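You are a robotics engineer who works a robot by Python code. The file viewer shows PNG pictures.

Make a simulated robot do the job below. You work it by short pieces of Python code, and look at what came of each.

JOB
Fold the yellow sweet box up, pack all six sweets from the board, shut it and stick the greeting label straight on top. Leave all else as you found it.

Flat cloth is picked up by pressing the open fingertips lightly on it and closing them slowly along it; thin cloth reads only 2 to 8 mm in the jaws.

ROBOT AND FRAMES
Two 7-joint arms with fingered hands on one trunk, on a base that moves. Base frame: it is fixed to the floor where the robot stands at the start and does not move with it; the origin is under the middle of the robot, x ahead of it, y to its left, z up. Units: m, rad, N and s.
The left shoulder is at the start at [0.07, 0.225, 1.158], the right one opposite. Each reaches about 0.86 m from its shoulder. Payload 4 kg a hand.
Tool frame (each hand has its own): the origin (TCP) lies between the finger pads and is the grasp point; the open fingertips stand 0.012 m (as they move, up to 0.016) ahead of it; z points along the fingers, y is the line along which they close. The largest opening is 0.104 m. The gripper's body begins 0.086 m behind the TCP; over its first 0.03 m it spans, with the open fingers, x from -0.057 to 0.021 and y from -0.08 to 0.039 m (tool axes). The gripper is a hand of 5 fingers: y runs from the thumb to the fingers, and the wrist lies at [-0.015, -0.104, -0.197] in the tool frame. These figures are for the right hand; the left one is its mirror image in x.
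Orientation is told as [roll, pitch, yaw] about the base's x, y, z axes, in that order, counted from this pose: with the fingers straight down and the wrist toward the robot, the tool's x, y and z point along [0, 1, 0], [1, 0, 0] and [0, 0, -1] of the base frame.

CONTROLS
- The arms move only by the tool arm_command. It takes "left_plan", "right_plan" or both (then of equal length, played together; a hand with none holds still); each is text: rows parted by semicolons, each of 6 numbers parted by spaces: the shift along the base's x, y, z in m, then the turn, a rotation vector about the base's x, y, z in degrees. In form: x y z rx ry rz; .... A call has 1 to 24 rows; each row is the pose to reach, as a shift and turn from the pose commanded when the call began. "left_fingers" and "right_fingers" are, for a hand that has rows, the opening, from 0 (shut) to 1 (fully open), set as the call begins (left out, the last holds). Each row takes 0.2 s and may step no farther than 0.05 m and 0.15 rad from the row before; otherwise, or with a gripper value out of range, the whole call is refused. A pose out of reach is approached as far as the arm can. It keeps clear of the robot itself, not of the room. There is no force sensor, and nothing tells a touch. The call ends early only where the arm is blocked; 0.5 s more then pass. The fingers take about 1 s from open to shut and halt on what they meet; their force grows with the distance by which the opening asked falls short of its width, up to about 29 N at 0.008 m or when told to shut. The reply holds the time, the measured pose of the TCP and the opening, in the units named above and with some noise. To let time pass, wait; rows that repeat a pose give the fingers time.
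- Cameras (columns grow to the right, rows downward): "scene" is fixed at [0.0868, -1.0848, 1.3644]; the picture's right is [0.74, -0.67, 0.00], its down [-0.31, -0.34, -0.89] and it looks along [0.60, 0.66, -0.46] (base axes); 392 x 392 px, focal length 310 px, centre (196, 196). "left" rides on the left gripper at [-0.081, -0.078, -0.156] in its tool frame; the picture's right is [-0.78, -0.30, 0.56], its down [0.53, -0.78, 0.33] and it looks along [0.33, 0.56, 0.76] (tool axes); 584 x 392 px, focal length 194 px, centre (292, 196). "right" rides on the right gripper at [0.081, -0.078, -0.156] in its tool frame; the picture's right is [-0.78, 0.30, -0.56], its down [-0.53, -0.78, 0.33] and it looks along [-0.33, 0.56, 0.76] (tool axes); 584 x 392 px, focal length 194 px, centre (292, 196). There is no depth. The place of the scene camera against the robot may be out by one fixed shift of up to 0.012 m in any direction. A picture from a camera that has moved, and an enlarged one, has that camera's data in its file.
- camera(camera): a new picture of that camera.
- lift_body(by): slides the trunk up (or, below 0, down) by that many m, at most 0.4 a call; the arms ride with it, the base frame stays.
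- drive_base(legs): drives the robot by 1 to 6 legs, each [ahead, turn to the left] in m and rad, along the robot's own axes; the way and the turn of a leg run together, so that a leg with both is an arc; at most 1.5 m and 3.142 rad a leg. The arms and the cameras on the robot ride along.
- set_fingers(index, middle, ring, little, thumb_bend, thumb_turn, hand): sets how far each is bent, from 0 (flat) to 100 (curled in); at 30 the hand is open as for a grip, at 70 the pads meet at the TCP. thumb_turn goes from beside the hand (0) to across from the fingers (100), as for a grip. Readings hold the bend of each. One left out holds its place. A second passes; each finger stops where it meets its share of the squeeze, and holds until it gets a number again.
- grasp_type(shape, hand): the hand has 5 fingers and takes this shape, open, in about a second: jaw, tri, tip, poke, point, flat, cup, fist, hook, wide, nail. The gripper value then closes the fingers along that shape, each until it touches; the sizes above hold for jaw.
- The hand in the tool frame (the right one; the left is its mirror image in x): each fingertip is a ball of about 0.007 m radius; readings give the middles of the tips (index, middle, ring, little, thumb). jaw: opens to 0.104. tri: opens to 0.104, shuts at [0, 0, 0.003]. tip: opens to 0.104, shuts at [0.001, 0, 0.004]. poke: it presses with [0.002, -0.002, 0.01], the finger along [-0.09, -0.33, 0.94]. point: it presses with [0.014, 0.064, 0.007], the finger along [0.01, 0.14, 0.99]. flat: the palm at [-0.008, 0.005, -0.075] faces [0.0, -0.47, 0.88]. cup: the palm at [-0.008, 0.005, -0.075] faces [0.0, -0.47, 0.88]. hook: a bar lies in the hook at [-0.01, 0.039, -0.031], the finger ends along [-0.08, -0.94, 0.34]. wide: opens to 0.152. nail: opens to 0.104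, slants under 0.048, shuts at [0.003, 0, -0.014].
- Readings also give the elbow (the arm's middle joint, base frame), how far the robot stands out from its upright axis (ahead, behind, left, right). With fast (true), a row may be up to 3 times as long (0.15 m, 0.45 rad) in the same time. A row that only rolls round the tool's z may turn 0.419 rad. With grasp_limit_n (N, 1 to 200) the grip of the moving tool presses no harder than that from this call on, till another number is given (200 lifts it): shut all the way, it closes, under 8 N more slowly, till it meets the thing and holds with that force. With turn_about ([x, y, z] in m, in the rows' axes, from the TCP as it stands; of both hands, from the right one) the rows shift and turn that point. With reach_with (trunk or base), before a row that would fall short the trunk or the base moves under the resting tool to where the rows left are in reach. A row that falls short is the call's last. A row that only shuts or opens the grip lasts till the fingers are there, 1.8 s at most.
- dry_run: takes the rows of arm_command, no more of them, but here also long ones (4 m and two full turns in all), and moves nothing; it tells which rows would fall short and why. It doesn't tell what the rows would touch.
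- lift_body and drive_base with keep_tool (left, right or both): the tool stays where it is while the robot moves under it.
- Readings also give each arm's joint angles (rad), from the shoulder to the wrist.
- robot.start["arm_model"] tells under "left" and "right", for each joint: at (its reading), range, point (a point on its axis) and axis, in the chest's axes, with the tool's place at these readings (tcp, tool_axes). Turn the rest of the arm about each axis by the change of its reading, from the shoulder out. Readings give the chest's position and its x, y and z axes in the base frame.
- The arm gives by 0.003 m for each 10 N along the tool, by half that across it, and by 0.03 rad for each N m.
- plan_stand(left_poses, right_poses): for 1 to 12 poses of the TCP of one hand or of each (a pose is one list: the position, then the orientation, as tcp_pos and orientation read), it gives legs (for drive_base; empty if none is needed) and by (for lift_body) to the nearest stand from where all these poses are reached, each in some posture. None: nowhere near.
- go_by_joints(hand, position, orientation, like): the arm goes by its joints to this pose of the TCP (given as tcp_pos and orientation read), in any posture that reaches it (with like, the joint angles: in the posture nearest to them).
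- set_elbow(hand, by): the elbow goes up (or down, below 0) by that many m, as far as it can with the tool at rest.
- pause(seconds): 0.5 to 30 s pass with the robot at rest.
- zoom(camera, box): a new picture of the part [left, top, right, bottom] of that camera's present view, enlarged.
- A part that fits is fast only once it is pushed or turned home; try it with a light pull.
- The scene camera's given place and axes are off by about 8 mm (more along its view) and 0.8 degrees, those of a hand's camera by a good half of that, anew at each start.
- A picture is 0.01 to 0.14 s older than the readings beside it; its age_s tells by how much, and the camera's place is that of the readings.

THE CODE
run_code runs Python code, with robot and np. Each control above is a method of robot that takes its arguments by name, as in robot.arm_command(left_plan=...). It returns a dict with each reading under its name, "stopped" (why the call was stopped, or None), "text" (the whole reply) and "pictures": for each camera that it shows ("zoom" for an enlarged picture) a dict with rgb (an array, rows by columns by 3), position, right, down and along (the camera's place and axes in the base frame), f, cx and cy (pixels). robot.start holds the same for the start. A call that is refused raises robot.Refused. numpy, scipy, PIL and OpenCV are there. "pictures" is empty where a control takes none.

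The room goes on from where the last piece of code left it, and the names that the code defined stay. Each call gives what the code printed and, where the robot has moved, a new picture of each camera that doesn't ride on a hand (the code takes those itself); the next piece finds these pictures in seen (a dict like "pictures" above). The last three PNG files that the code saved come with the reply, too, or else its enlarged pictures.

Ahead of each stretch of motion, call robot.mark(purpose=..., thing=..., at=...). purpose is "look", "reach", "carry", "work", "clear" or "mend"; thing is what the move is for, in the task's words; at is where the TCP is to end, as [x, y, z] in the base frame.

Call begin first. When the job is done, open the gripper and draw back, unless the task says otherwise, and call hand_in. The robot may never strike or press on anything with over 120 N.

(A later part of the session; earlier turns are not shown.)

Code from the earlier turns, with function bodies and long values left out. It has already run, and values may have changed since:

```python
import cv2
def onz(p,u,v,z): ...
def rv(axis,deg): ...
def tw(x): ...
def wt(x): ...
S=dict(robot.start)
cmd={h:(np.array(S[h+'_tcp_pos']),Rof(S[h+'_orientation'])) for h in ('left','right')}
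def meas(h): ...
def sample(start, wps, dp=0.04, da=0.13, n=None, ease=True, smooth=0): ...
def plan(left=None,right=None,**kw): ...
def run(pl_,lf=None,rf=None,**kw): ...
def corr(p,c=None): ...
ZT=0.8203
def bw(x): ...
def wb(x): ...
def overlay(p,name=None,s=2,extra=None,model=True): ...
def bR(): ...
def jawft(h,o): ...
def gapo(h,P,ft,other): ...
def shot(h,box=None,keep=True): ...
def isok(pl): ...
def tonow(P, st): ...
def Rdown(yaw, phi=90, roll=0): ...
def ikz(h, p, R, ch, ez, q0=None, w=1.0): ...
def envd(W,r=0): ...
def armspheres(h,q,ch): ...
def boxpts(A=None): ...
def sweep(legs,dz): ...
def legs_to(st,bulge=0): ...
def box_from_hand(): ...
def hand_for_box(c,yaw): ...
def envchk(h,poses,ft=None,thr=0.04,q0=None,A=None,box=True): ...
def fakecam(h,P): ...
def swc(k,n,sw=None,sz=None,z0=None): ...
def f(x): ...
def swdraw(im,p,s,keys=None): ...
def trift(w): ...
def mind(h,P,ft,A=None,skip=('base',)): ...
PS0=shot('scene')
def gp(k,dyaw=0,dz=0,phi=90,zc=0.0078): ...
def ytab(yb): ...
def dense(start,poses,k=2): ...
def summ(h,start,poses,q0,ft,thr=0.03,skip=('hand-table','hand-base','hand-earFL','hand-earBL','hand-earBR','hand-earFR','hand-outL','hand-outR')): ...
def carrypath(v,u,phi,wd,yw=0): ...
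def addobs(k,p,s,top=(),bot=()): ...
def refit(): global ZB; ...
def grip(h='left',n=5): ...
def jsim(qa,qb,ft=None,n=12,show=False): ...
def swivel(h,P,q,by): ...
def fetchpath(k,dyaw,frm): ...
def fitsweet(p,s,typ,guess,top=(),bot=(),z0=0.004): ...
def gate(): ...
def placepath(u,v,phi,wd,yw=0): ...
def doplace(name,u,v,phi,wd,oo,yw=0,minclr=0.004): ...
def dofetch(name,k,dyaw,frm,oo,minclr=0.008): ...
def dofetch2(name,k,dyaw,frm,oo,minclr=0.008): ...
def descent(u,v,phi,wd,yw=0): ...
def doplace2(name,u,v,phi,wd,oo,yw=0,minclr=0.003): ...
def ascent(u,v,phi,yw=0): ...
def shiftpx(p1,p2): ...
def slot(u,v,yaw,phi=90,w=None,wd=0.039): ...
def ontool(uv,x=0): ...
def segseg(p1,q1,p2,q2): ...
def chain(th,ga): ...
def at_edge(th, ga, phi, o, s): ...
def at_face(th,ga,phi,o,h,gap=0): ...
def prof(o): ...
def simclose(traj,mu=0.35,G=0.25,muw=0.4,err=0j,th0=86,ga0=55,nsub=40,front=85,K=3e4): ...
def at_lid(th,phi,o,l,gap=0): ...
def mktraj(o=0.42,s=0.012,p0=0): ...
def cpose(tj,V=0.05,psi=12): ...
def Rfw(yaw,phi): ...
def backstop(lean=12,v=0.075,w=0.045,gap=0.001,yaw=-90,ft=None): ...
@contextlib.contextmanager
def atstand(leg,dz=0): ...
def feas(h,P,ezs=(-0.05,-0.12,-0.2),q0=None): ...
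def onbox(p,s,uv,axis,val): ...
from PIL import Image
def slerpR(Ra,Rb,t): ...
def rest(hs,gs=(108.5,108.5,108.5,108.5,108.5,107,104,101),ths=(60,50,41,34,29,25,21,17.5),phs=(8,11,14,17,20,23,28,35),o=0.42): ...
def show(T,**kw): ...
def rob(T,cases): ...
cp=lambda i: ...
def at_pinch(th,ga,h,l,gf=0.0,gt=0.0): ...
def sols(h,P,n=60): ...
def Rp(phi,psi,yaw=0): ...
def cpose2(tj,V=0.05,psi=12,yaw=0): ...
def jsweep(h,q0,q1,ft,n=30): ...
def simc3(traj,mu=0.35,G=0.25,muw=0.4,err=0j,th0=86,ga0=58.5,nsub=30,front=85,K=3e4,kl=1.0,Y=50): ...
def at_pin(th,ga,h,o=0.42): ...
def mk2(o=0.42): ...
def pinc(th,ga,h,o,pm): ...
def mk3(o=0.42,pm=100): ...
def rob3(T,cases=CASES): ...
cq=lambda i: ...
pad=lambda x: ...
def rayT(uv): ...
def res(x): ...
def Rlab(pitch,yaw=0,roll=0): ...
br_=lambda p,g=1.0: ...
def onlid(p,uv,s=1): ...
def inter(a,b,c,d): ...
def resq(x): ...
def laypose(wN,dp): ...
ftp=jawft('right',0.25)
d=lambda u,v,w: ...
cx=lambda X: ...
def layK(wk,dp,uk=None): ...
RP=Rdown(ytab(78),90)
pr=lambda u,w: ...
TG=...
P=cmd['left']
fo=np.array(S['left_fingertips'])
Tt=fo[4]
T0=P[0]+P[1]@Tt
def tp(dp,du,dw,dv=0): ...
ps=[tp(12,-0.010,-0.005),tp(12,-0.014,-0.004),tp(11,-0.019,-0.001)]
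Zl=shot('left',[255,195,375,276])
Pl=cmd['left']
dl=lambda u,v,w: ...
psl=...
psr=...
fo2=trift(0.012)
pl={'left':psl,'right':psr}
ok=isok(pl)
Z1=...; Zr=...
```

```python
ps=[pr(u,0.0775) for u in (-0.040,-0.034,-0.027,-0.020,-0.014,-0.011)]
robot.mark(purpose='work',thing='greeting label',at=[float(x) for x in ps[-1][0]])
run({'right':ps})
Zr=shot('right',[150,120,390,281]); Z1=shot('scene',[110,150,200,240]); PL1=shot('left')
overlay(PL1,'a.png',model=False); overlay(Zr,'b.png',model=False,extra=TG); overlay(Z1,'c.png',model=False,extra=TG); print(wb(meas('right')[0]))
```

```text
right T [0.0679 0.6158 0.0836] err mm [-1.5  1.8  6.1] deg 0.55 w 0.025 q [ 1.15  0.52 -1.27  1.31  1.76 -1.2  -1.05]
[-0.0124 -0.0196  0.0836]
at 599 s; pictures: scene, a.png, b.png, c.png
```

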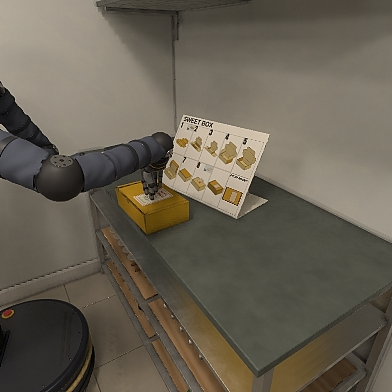

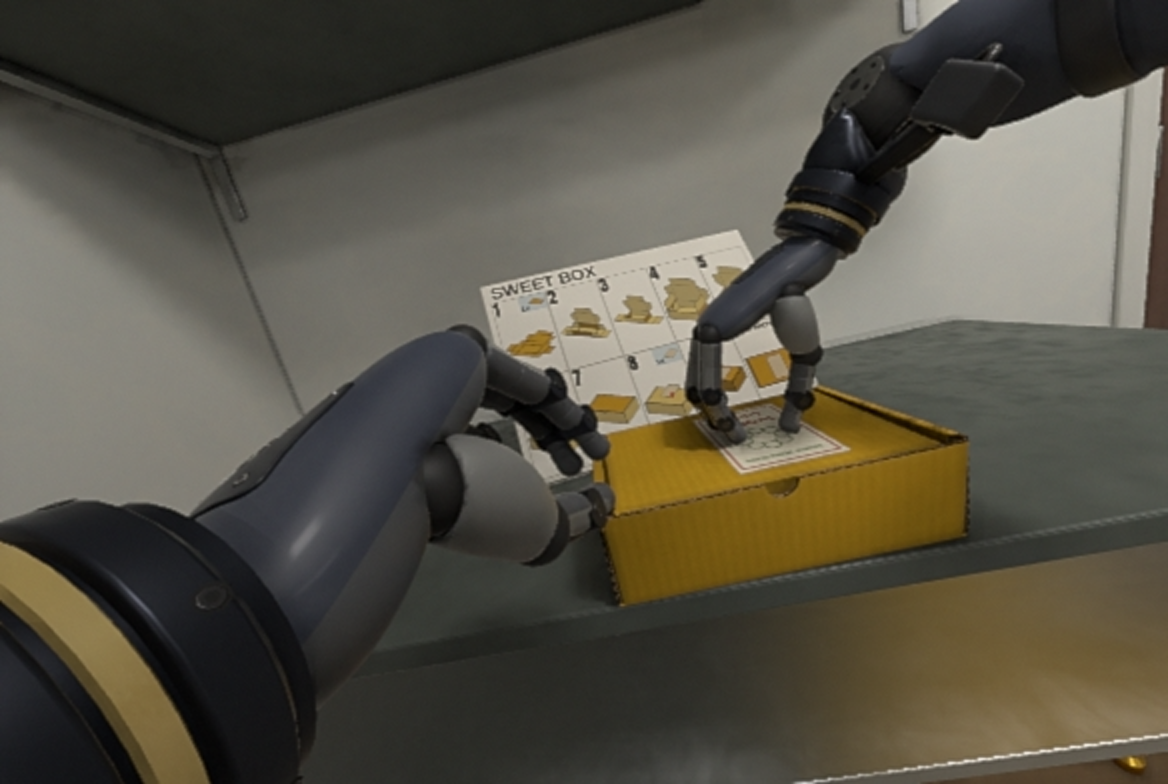

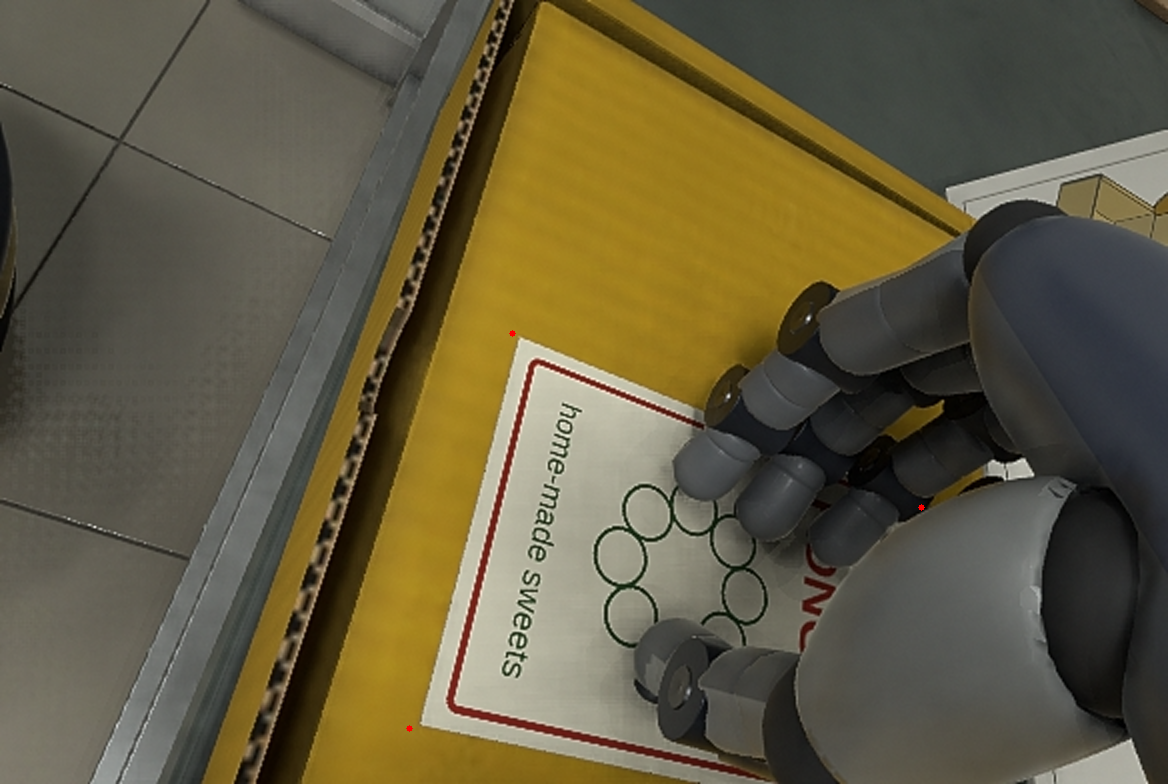

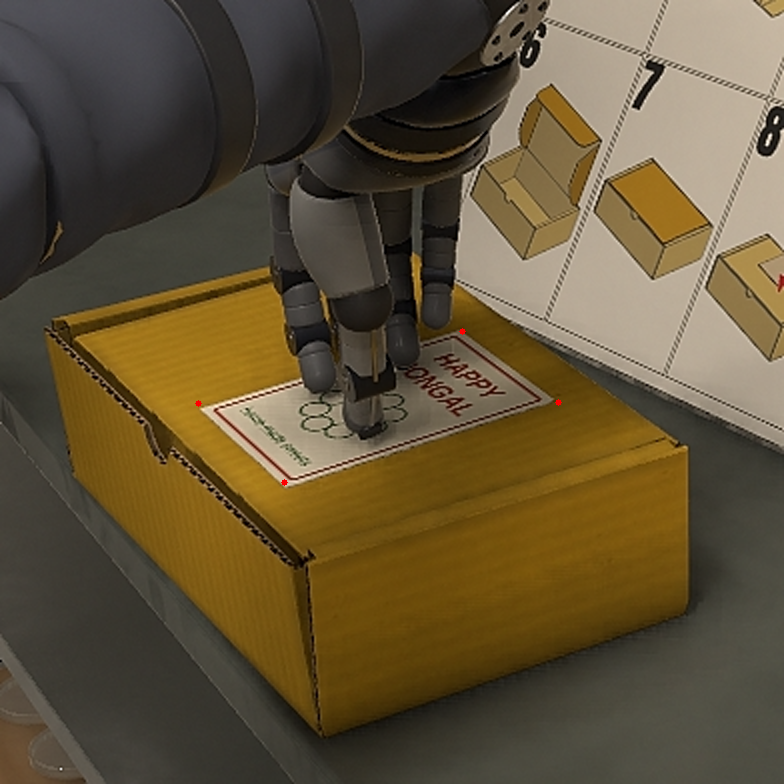

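```python
ps=[pr(u,w) for u,w in ((-0.005,0.0788),(0.006,0.0795),(0.019,0.080),(0.031,0.0803),(0.040,0.0805),(0.044,0.083),(0.045,0.090))]
robot.mark(purpose='work',thing='greeting label',at=[float(x) for x in ps[-1][0]])
RE=Rdown(ytab(60),90); END=(bw([0.02,-0.10,0.165]),RE)
ps+=sample(ps[-1],[(bw([0.04,-0.04,0.125]),slerpR(RP,RE,0.3)),END],dp=0.03)
ok=isok({'right':ps}); print(ok,len(ps))
if ok[0]:
    run({'right':ps})
    PR1=shot('right'); Zr=shot('right',[120,70,340,310]); Z1=shot('scene',[110,150,200,240]); PL1=shot('left')
    overlay(PR1,'a.png',model=False); overlay(Zr,'b.png',model=False,extra=TG); overlay(Z1,'c.png',model=False)
```

```text
(True, 'every row is in reach') 12
right T [0.1047 0.5366 0.165 ] err mm [ 0.8 -0.3 -0. ] deg 0.26 w 0.0271 q [ 1.3   0.64 -1.23  1.28  1.77 -1.21 -0.83]
at 602 s; pictures: scene, a.png, b.png, c.png
```

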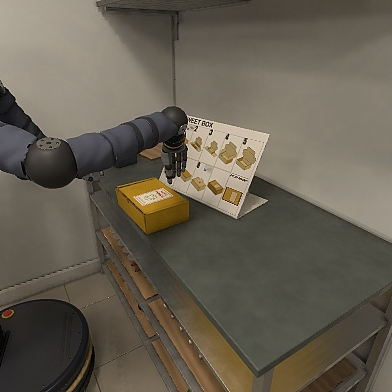

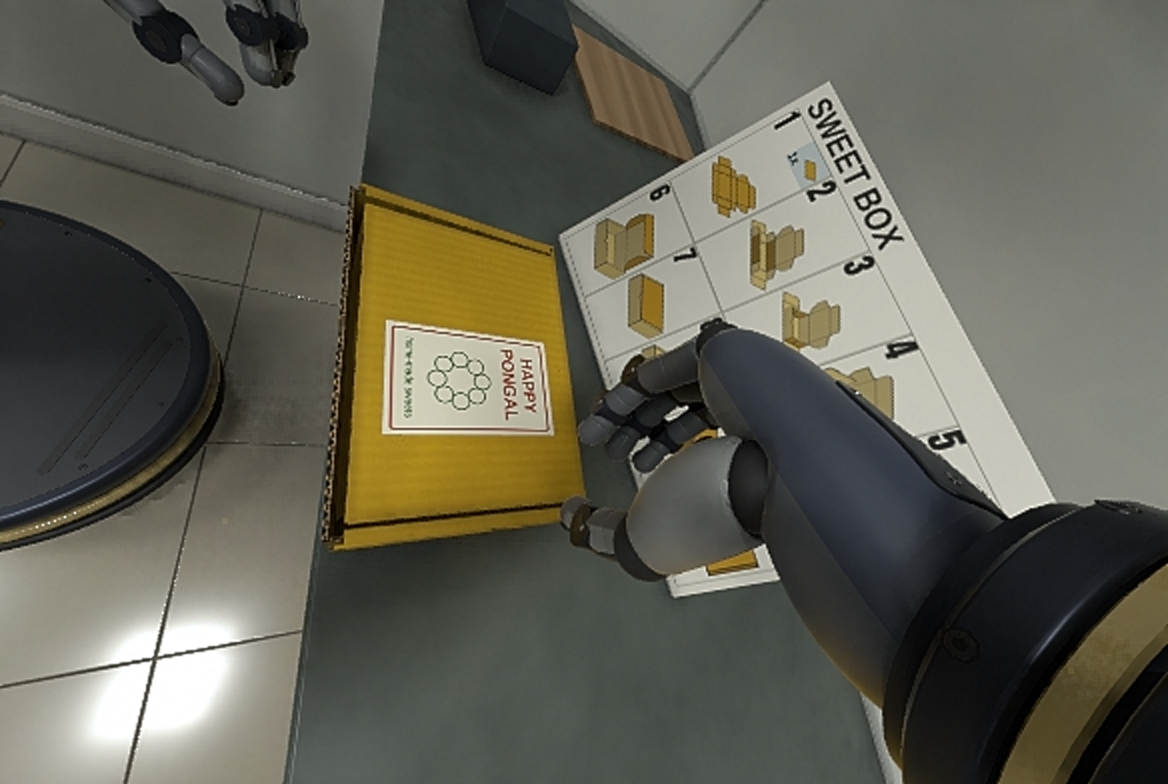

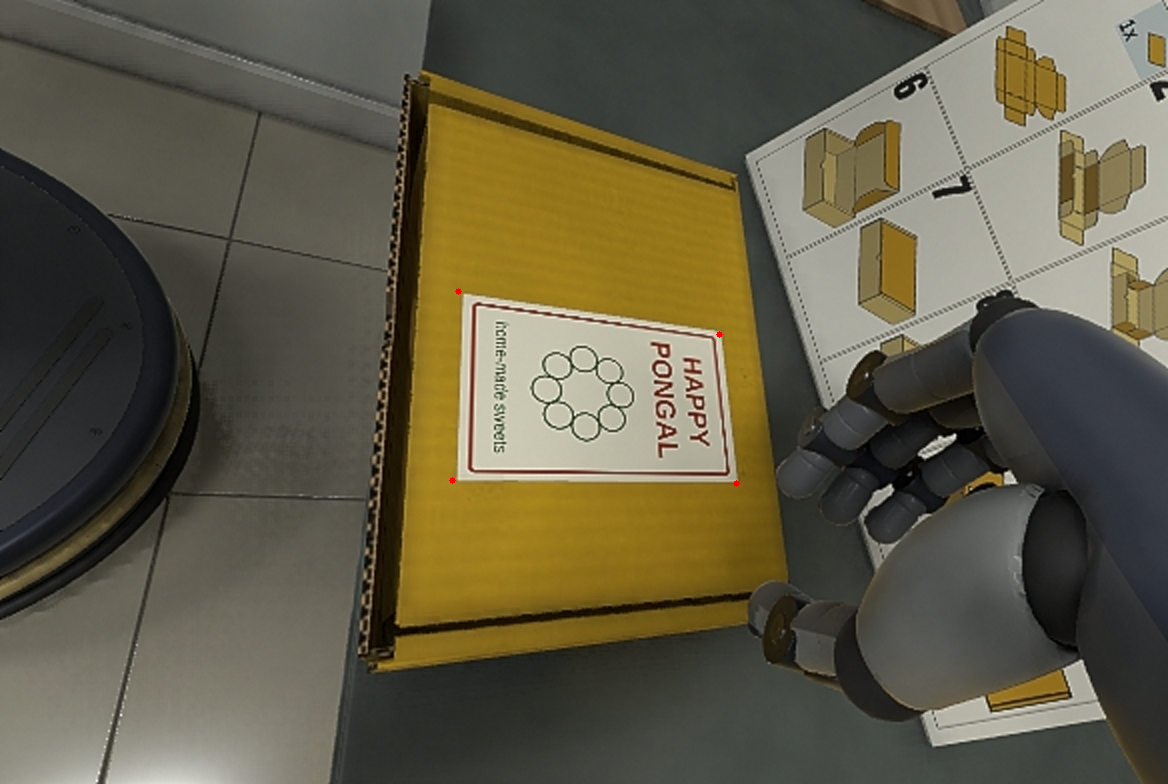

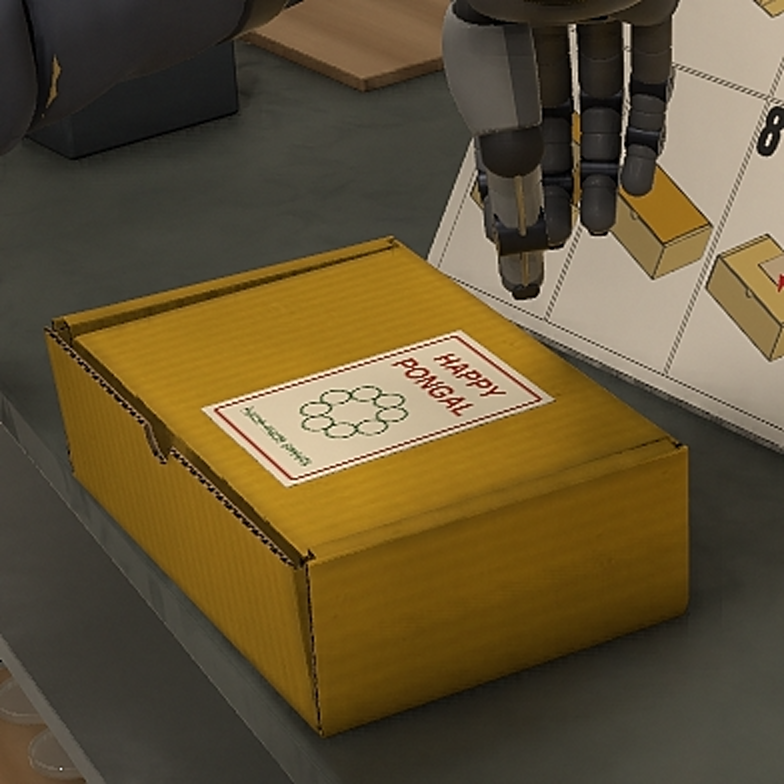

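```python
Lc=[onlid(Zr,uv,2) for uv in ((463,293),(456,481),(738,481),(721,331))]; print('label corners',Lc,'centre',np.mean(Lc,0))
ex=(Lc[2]-Lc[1])+(Lc[3]-Lc[0]); print('label yaw',np.degrees(np.arctan2(ex[1],ex[0])))
e0,e1=onlid(Zr,(396,627),2),onlid(Zr,(750,594),2); print('lid edge',e0,e1,np.degrees(np.arctan2(e1[1]-e0[1],e1[0]-e0[0])))
RLp=cmd['left'][1]; fo=np.array(S['left_fingertips'])
wl=[(bw([-0.128,0.04,0.07]),RLp,0.035),(bw([-0.108,0.008,0.042]),RLp,0.025),(bw([-0.066,0.006,0.042]),RLp,0.010)]
pl=plan(left=wl)
print([(np.round(wb(p[0]),3).tolist(),round(mind('left',p,fo)[0]*1000),mind('left',p,fo)[1]) for p in pl['left']])
q=summ('left',cmd['left'],pl['left'],S['left_joint angles'],fo,thr=0.04,skip=()); print(np.round(q,2)); print(isok(pl))
print('back corners after',wt(bw([0.078+0.035,0.119,0])),wt(bw([0.078+0.035,-0.119,0])),envd(np.array([bw([0.113,0.119,0.0]),bw([0.113,0.119,0.07])]))['card'])
```

```text
label corners [array([-0.0571,  0.018 ,  0.0705]), array([-0.0575, -0.0584,  0.0705]), array([ 0.0578, -0.0576,  0.0728]), array([0.0578, 0.0188, 0.0728])] centre [ 0.0002 -0.0198  0.0716]
label yaw 0.39822663355808724
lid edge [-0.0732 -0.1064  0.0702] [ 0.0574 -0.1078  0.0728] -0.6141731927942444
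[([-0.135, 0.101, 0.118], 53, 'mid-front'), ([-0.132, 0.074, 0.097], 36, 'mid-front'), ([-0.129, 0.047, 0.076], 25, 'mid-front'), ([-0.12, 0.028, 0.059], 17, 'mid-front'), ([-0.11, 0.011, 0.045], 6, 'mid-front'), ([-0.1, 0.008, 0.042], -4, 'mid-front'), ([-0.09, 0.007, 0.042], -7, 'ring1-front'), ([-0.081, 0.007, 0.042], -9, 'ring-front'), ([-0.071, 0.006, 0.042], -9, 'lit1-tuck'), ([-0.066, 0.006, 0.042], -9, 'ring-tuck')]
  n10 q1 0.42..0.50 q2 0.13..0.39 q3min -1.55 q4 1.62..2.19 q6min -1.70 q7max 2.02 emax 0.000 elbowz 0.11..0.12 {'hand-table': (23, 8), 'hand-base': (21, 9), 'hand-front': (-9, 6), 'hand-lid': (-9, 8), 'hand-tuck': (-9, 8), 'hand-earFL': (28, 9), 'hand-outL': (32, 9), 'hand-topL': (29, 9), 'hand-inL': (29, 9), 'hand-flapL': (29, 9)}
[ 0.5   0.15 -1.48  1.62 -0.98 -1.48  2.02]
(True, 'every row is in reach')
back corners after [0.1872 0.7597 0.    ] [0.1976 0.5219 0.    ] 0.03382638939595949
at 602 s; pictures: scene
```

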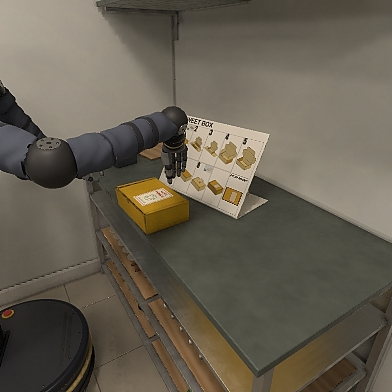

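```python
wl=[(bw([-0.13,0.04,0.07]),RLp,0.035),(bw([-0.111,0.008,0.042]),RLp,0.025),(bw([-0.074,0.006,0.042]),RLp,0.010)]
wr=[(tw([0.02,0.46,0.18]),Rdown(55,90)),(tw([-0.07,0.40,0.18]),Rdown(50,85))]
pl=plan(left=wl,right=wr); ok=isok(pl); print(ok)
summ('right',cmd['right'],pl['right'],S['right_joint angles'],jawft('right',0.8),thr=0.06,skip=())
if ok[0]:
    robot.mark(purpose='mend',thing='sweet box',at=[float(x) for x in wl[-1][0]])
    run(pl,rf=0.8)
    Z1=shot('scene',[110,150,210,250]); PL1=shot('left'); PR1=shot('right')
    overlay(Z1,'a.png',model=False); overlay(PR1,'b.png',model=False)
```

```text
(True, 'every row is in reach')
  n10 q1 1.09..1.29 q2 0.66..1.36 q3min -1.23 q4 1.31..1.79 q6min -1.21 q7max -0.73 emax 0.000 elbowz 0.34..0.37 {}
left T [0.0071 0.6396 0.042 ] err mm [ 1.8  0.9 -0. ] deg 0.17 w 0.0092 q [ 0.49  0.15 -1.48  1.63 -0.99 -1.49  2.02]
right T [-0.0685  0.4011  0.1784] err mm [ 1.5  1.1 -1.6] deg 0.29 w 0.0831 q [ 1.06  1.36 -1.1   1.8   2.   -1.04 -0.88]
at 605 s; pictures: scene, a.png, b.png
```

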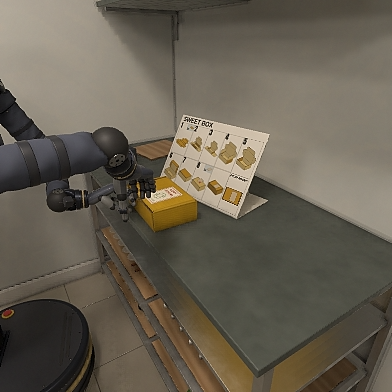

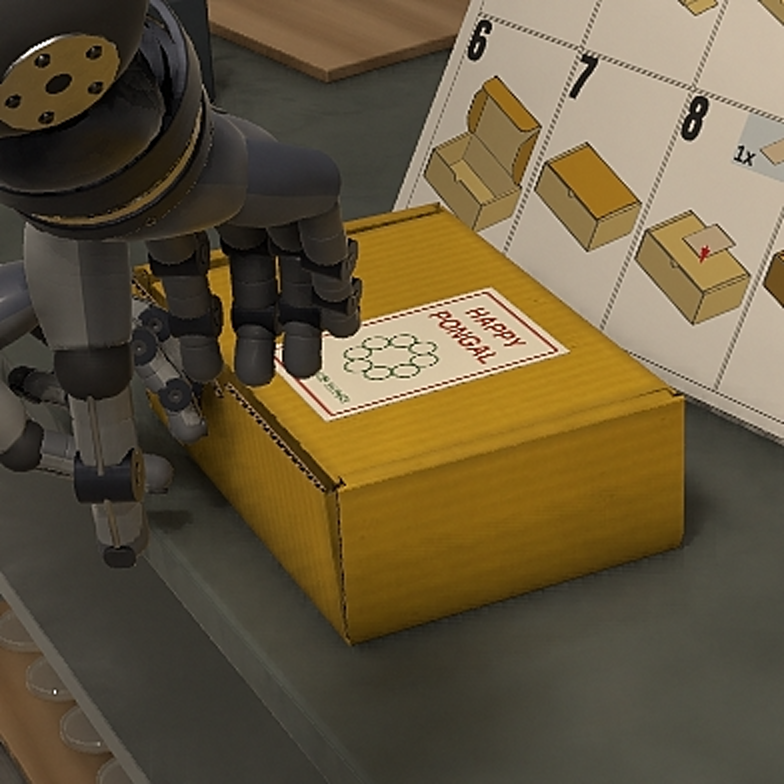

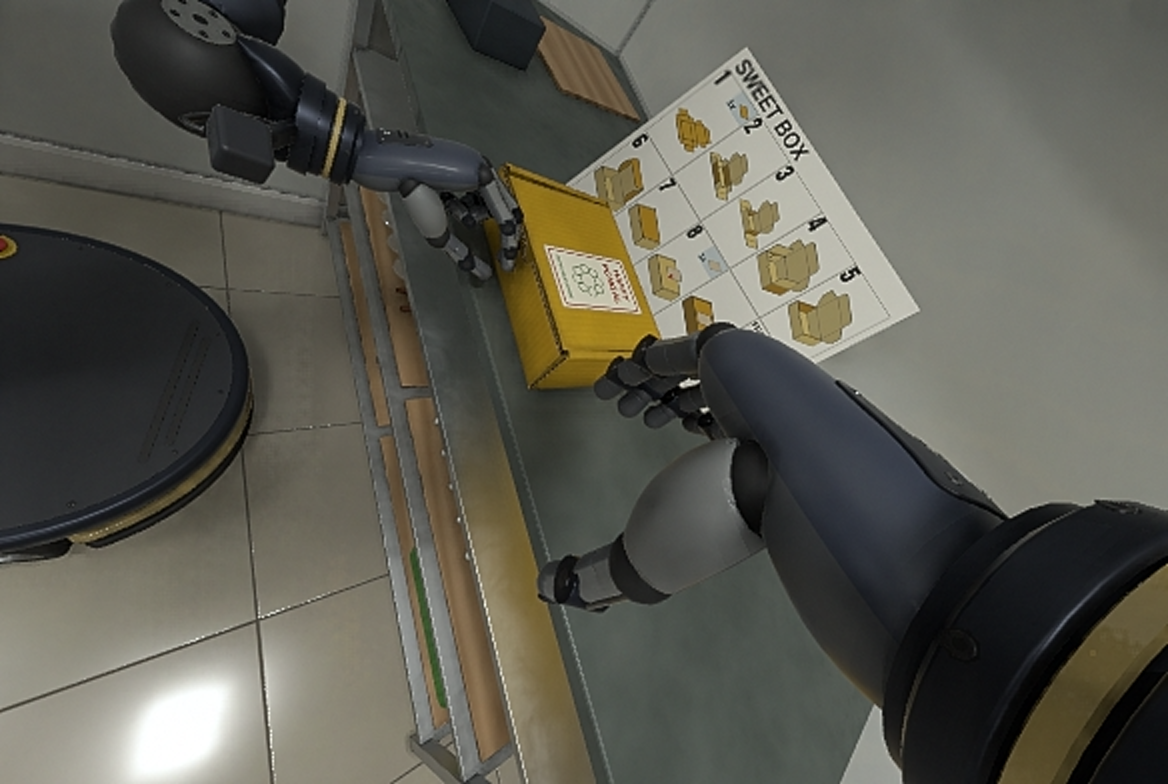

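```python
e1=(bw([-0.115,0.03,0.075]),RLp); e2=(tw([-0.075,0.76,0.135]),RLp)
robot.mark(purpose='clear',thing='sweet box',at=[float(x) for x in e2[0]])
pa=[(bw([-0.084,0.008,0.045]),RLp),(bw([-0.100,0.017,0.058]),RLp),e1]
pb=sample(e1,[e2],dp=0.035)
ok=isok({'left':pa+pb}); print(ok)
if ok[0]:
    run({'left':pa}); run({'left':pb},lf=0.7,grasp_limit_n=200)
    Z1=shot('scene',[130,160,215,245]); PL1=shot('left'); Zr=shot('right',[215,0,470,215])
    Zl=shot('left',[280,150,490,310])
    overlay(Z1,'a.png',model=False); overlay(Zr,'b.png',model=False); overlay(Zl,'c.png',model=False)
    # card and dispenser against an earlier scene picture
    now=shot('scene'); a=np.asarray(PS0['rgb']).astype(float).mean(2); b=np.asarray(now['rgb']).astype(float).mean(2)
    print('card shift px',cv2.phaseCorrelate(a[115:200,200:275],b[115:200,200:275]))
```

```text
(True, 'every row is in reach')
left T [-0.0346  0.6626  0.0739] err mm [ 2.1  1.7 -1.1] deg 0.31 w 0.0092 q [ 0.45  0.2  -1.52  1.83 -1.03 -1.6   1.9 ]
left T [-0.0738  0.7605  0.1351] err mm [1.2 0.5 0.1] deg 0.27 w 0.0735 q [ 0.35  0.44 -1.53  2.28 -1.14 -1.69  1.73]
card shift px ((0.5062044750826757, 0.016134823984522484), 0.9952458193026982)
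at 607 s; pictures: scene, a.png, b.png, c.png
```

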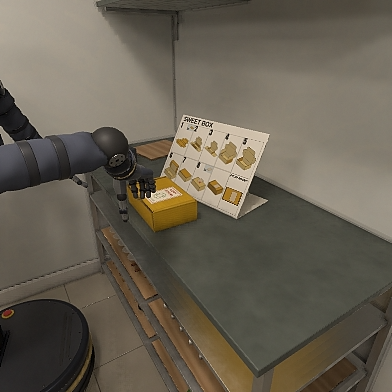

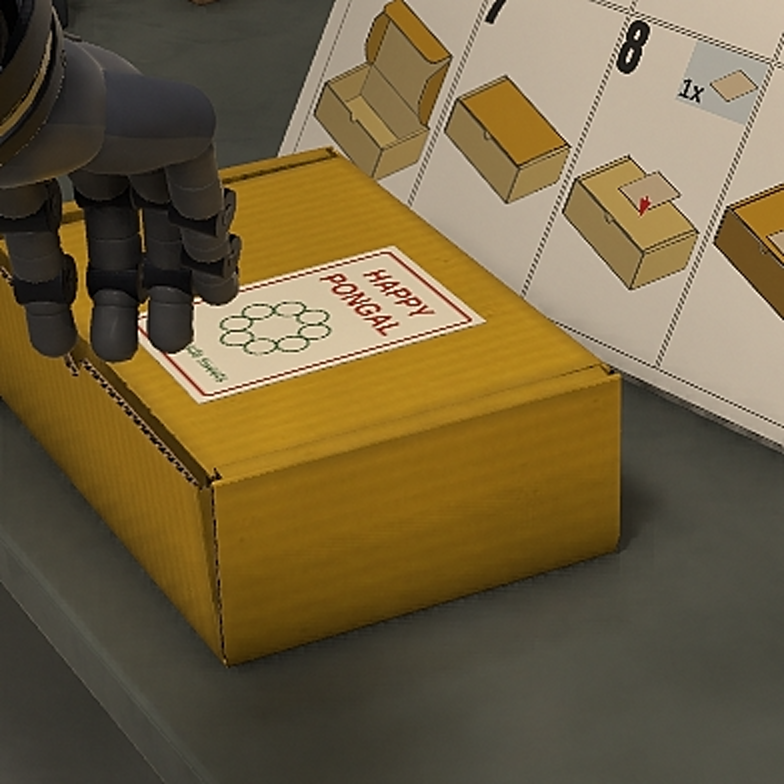

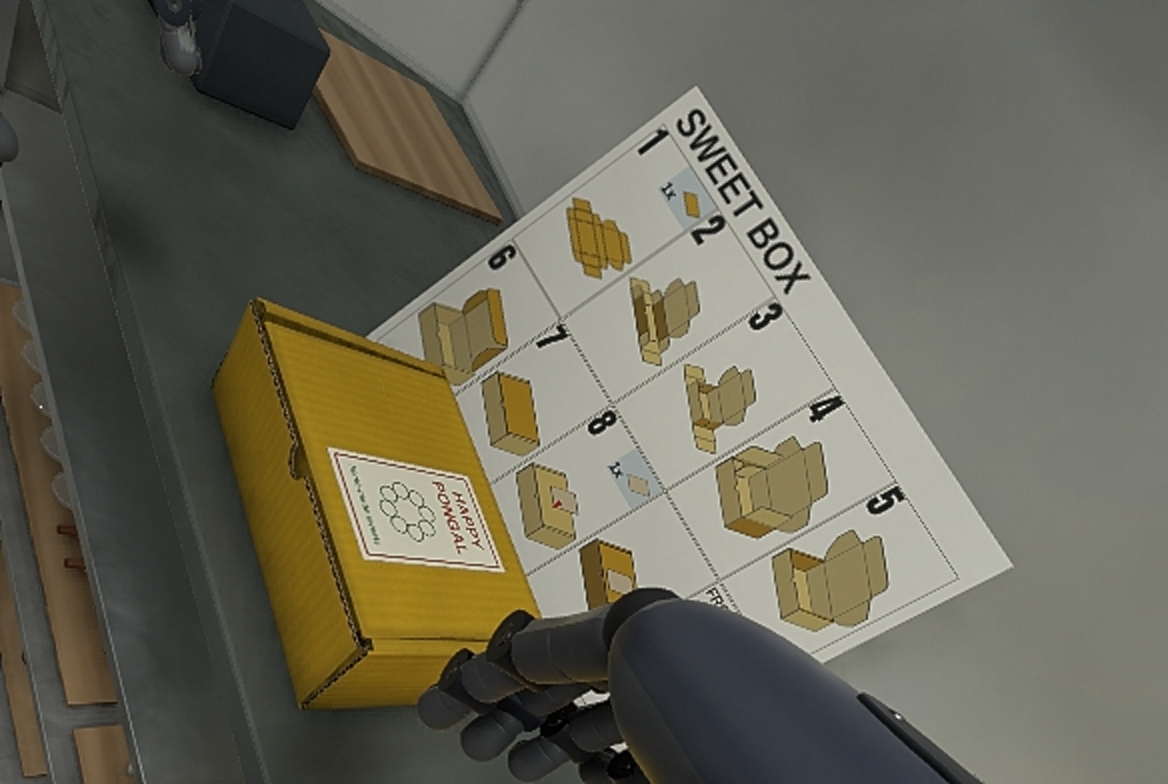

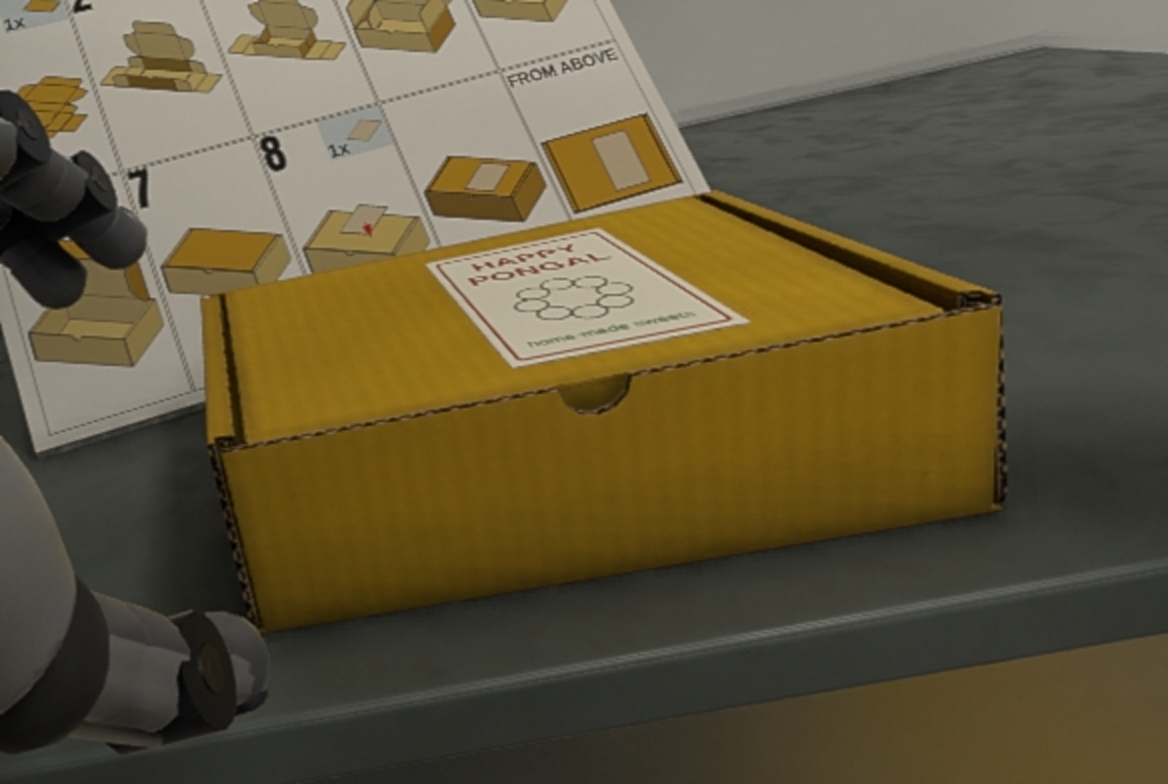

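```python
for nm,uv,z in (('dispenser front right (was 0.118,1.099)',(196,92),0),('dispenser back right (was 0.223,1.122)',(293,129),0)):
    print(nm,wt(onz(corr(Zr),uv[0]/2,uv[1]/2,ZT+z)))
box=(135,135,180,165)
t=np.concatenate([np.asarray(p['rgb'])[box[1]:box[3],box[0]:box[2]] for p in (PS0,now)],1)
Image.fromarray(t.astype(np.uint8)).resize((1080,360),Image.LANCZOS).save('a.png')
print(S['left_gripper_width'],S['right_gripper_width'])
```

```text
dispenser front right (was 0.118,1.099) [0.1173 1.0996 0.    ]
dispenser back right (was 0.223,1.122) [0.2251 1.1263 0.    ]
0.0735 0.0831
at 607 s; pictures: a.png
```

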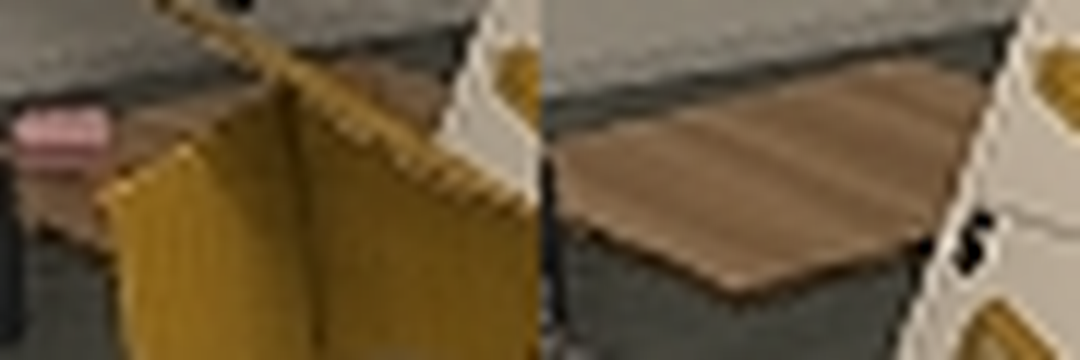

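Request:
hand_in()

```text
Handed in.
```

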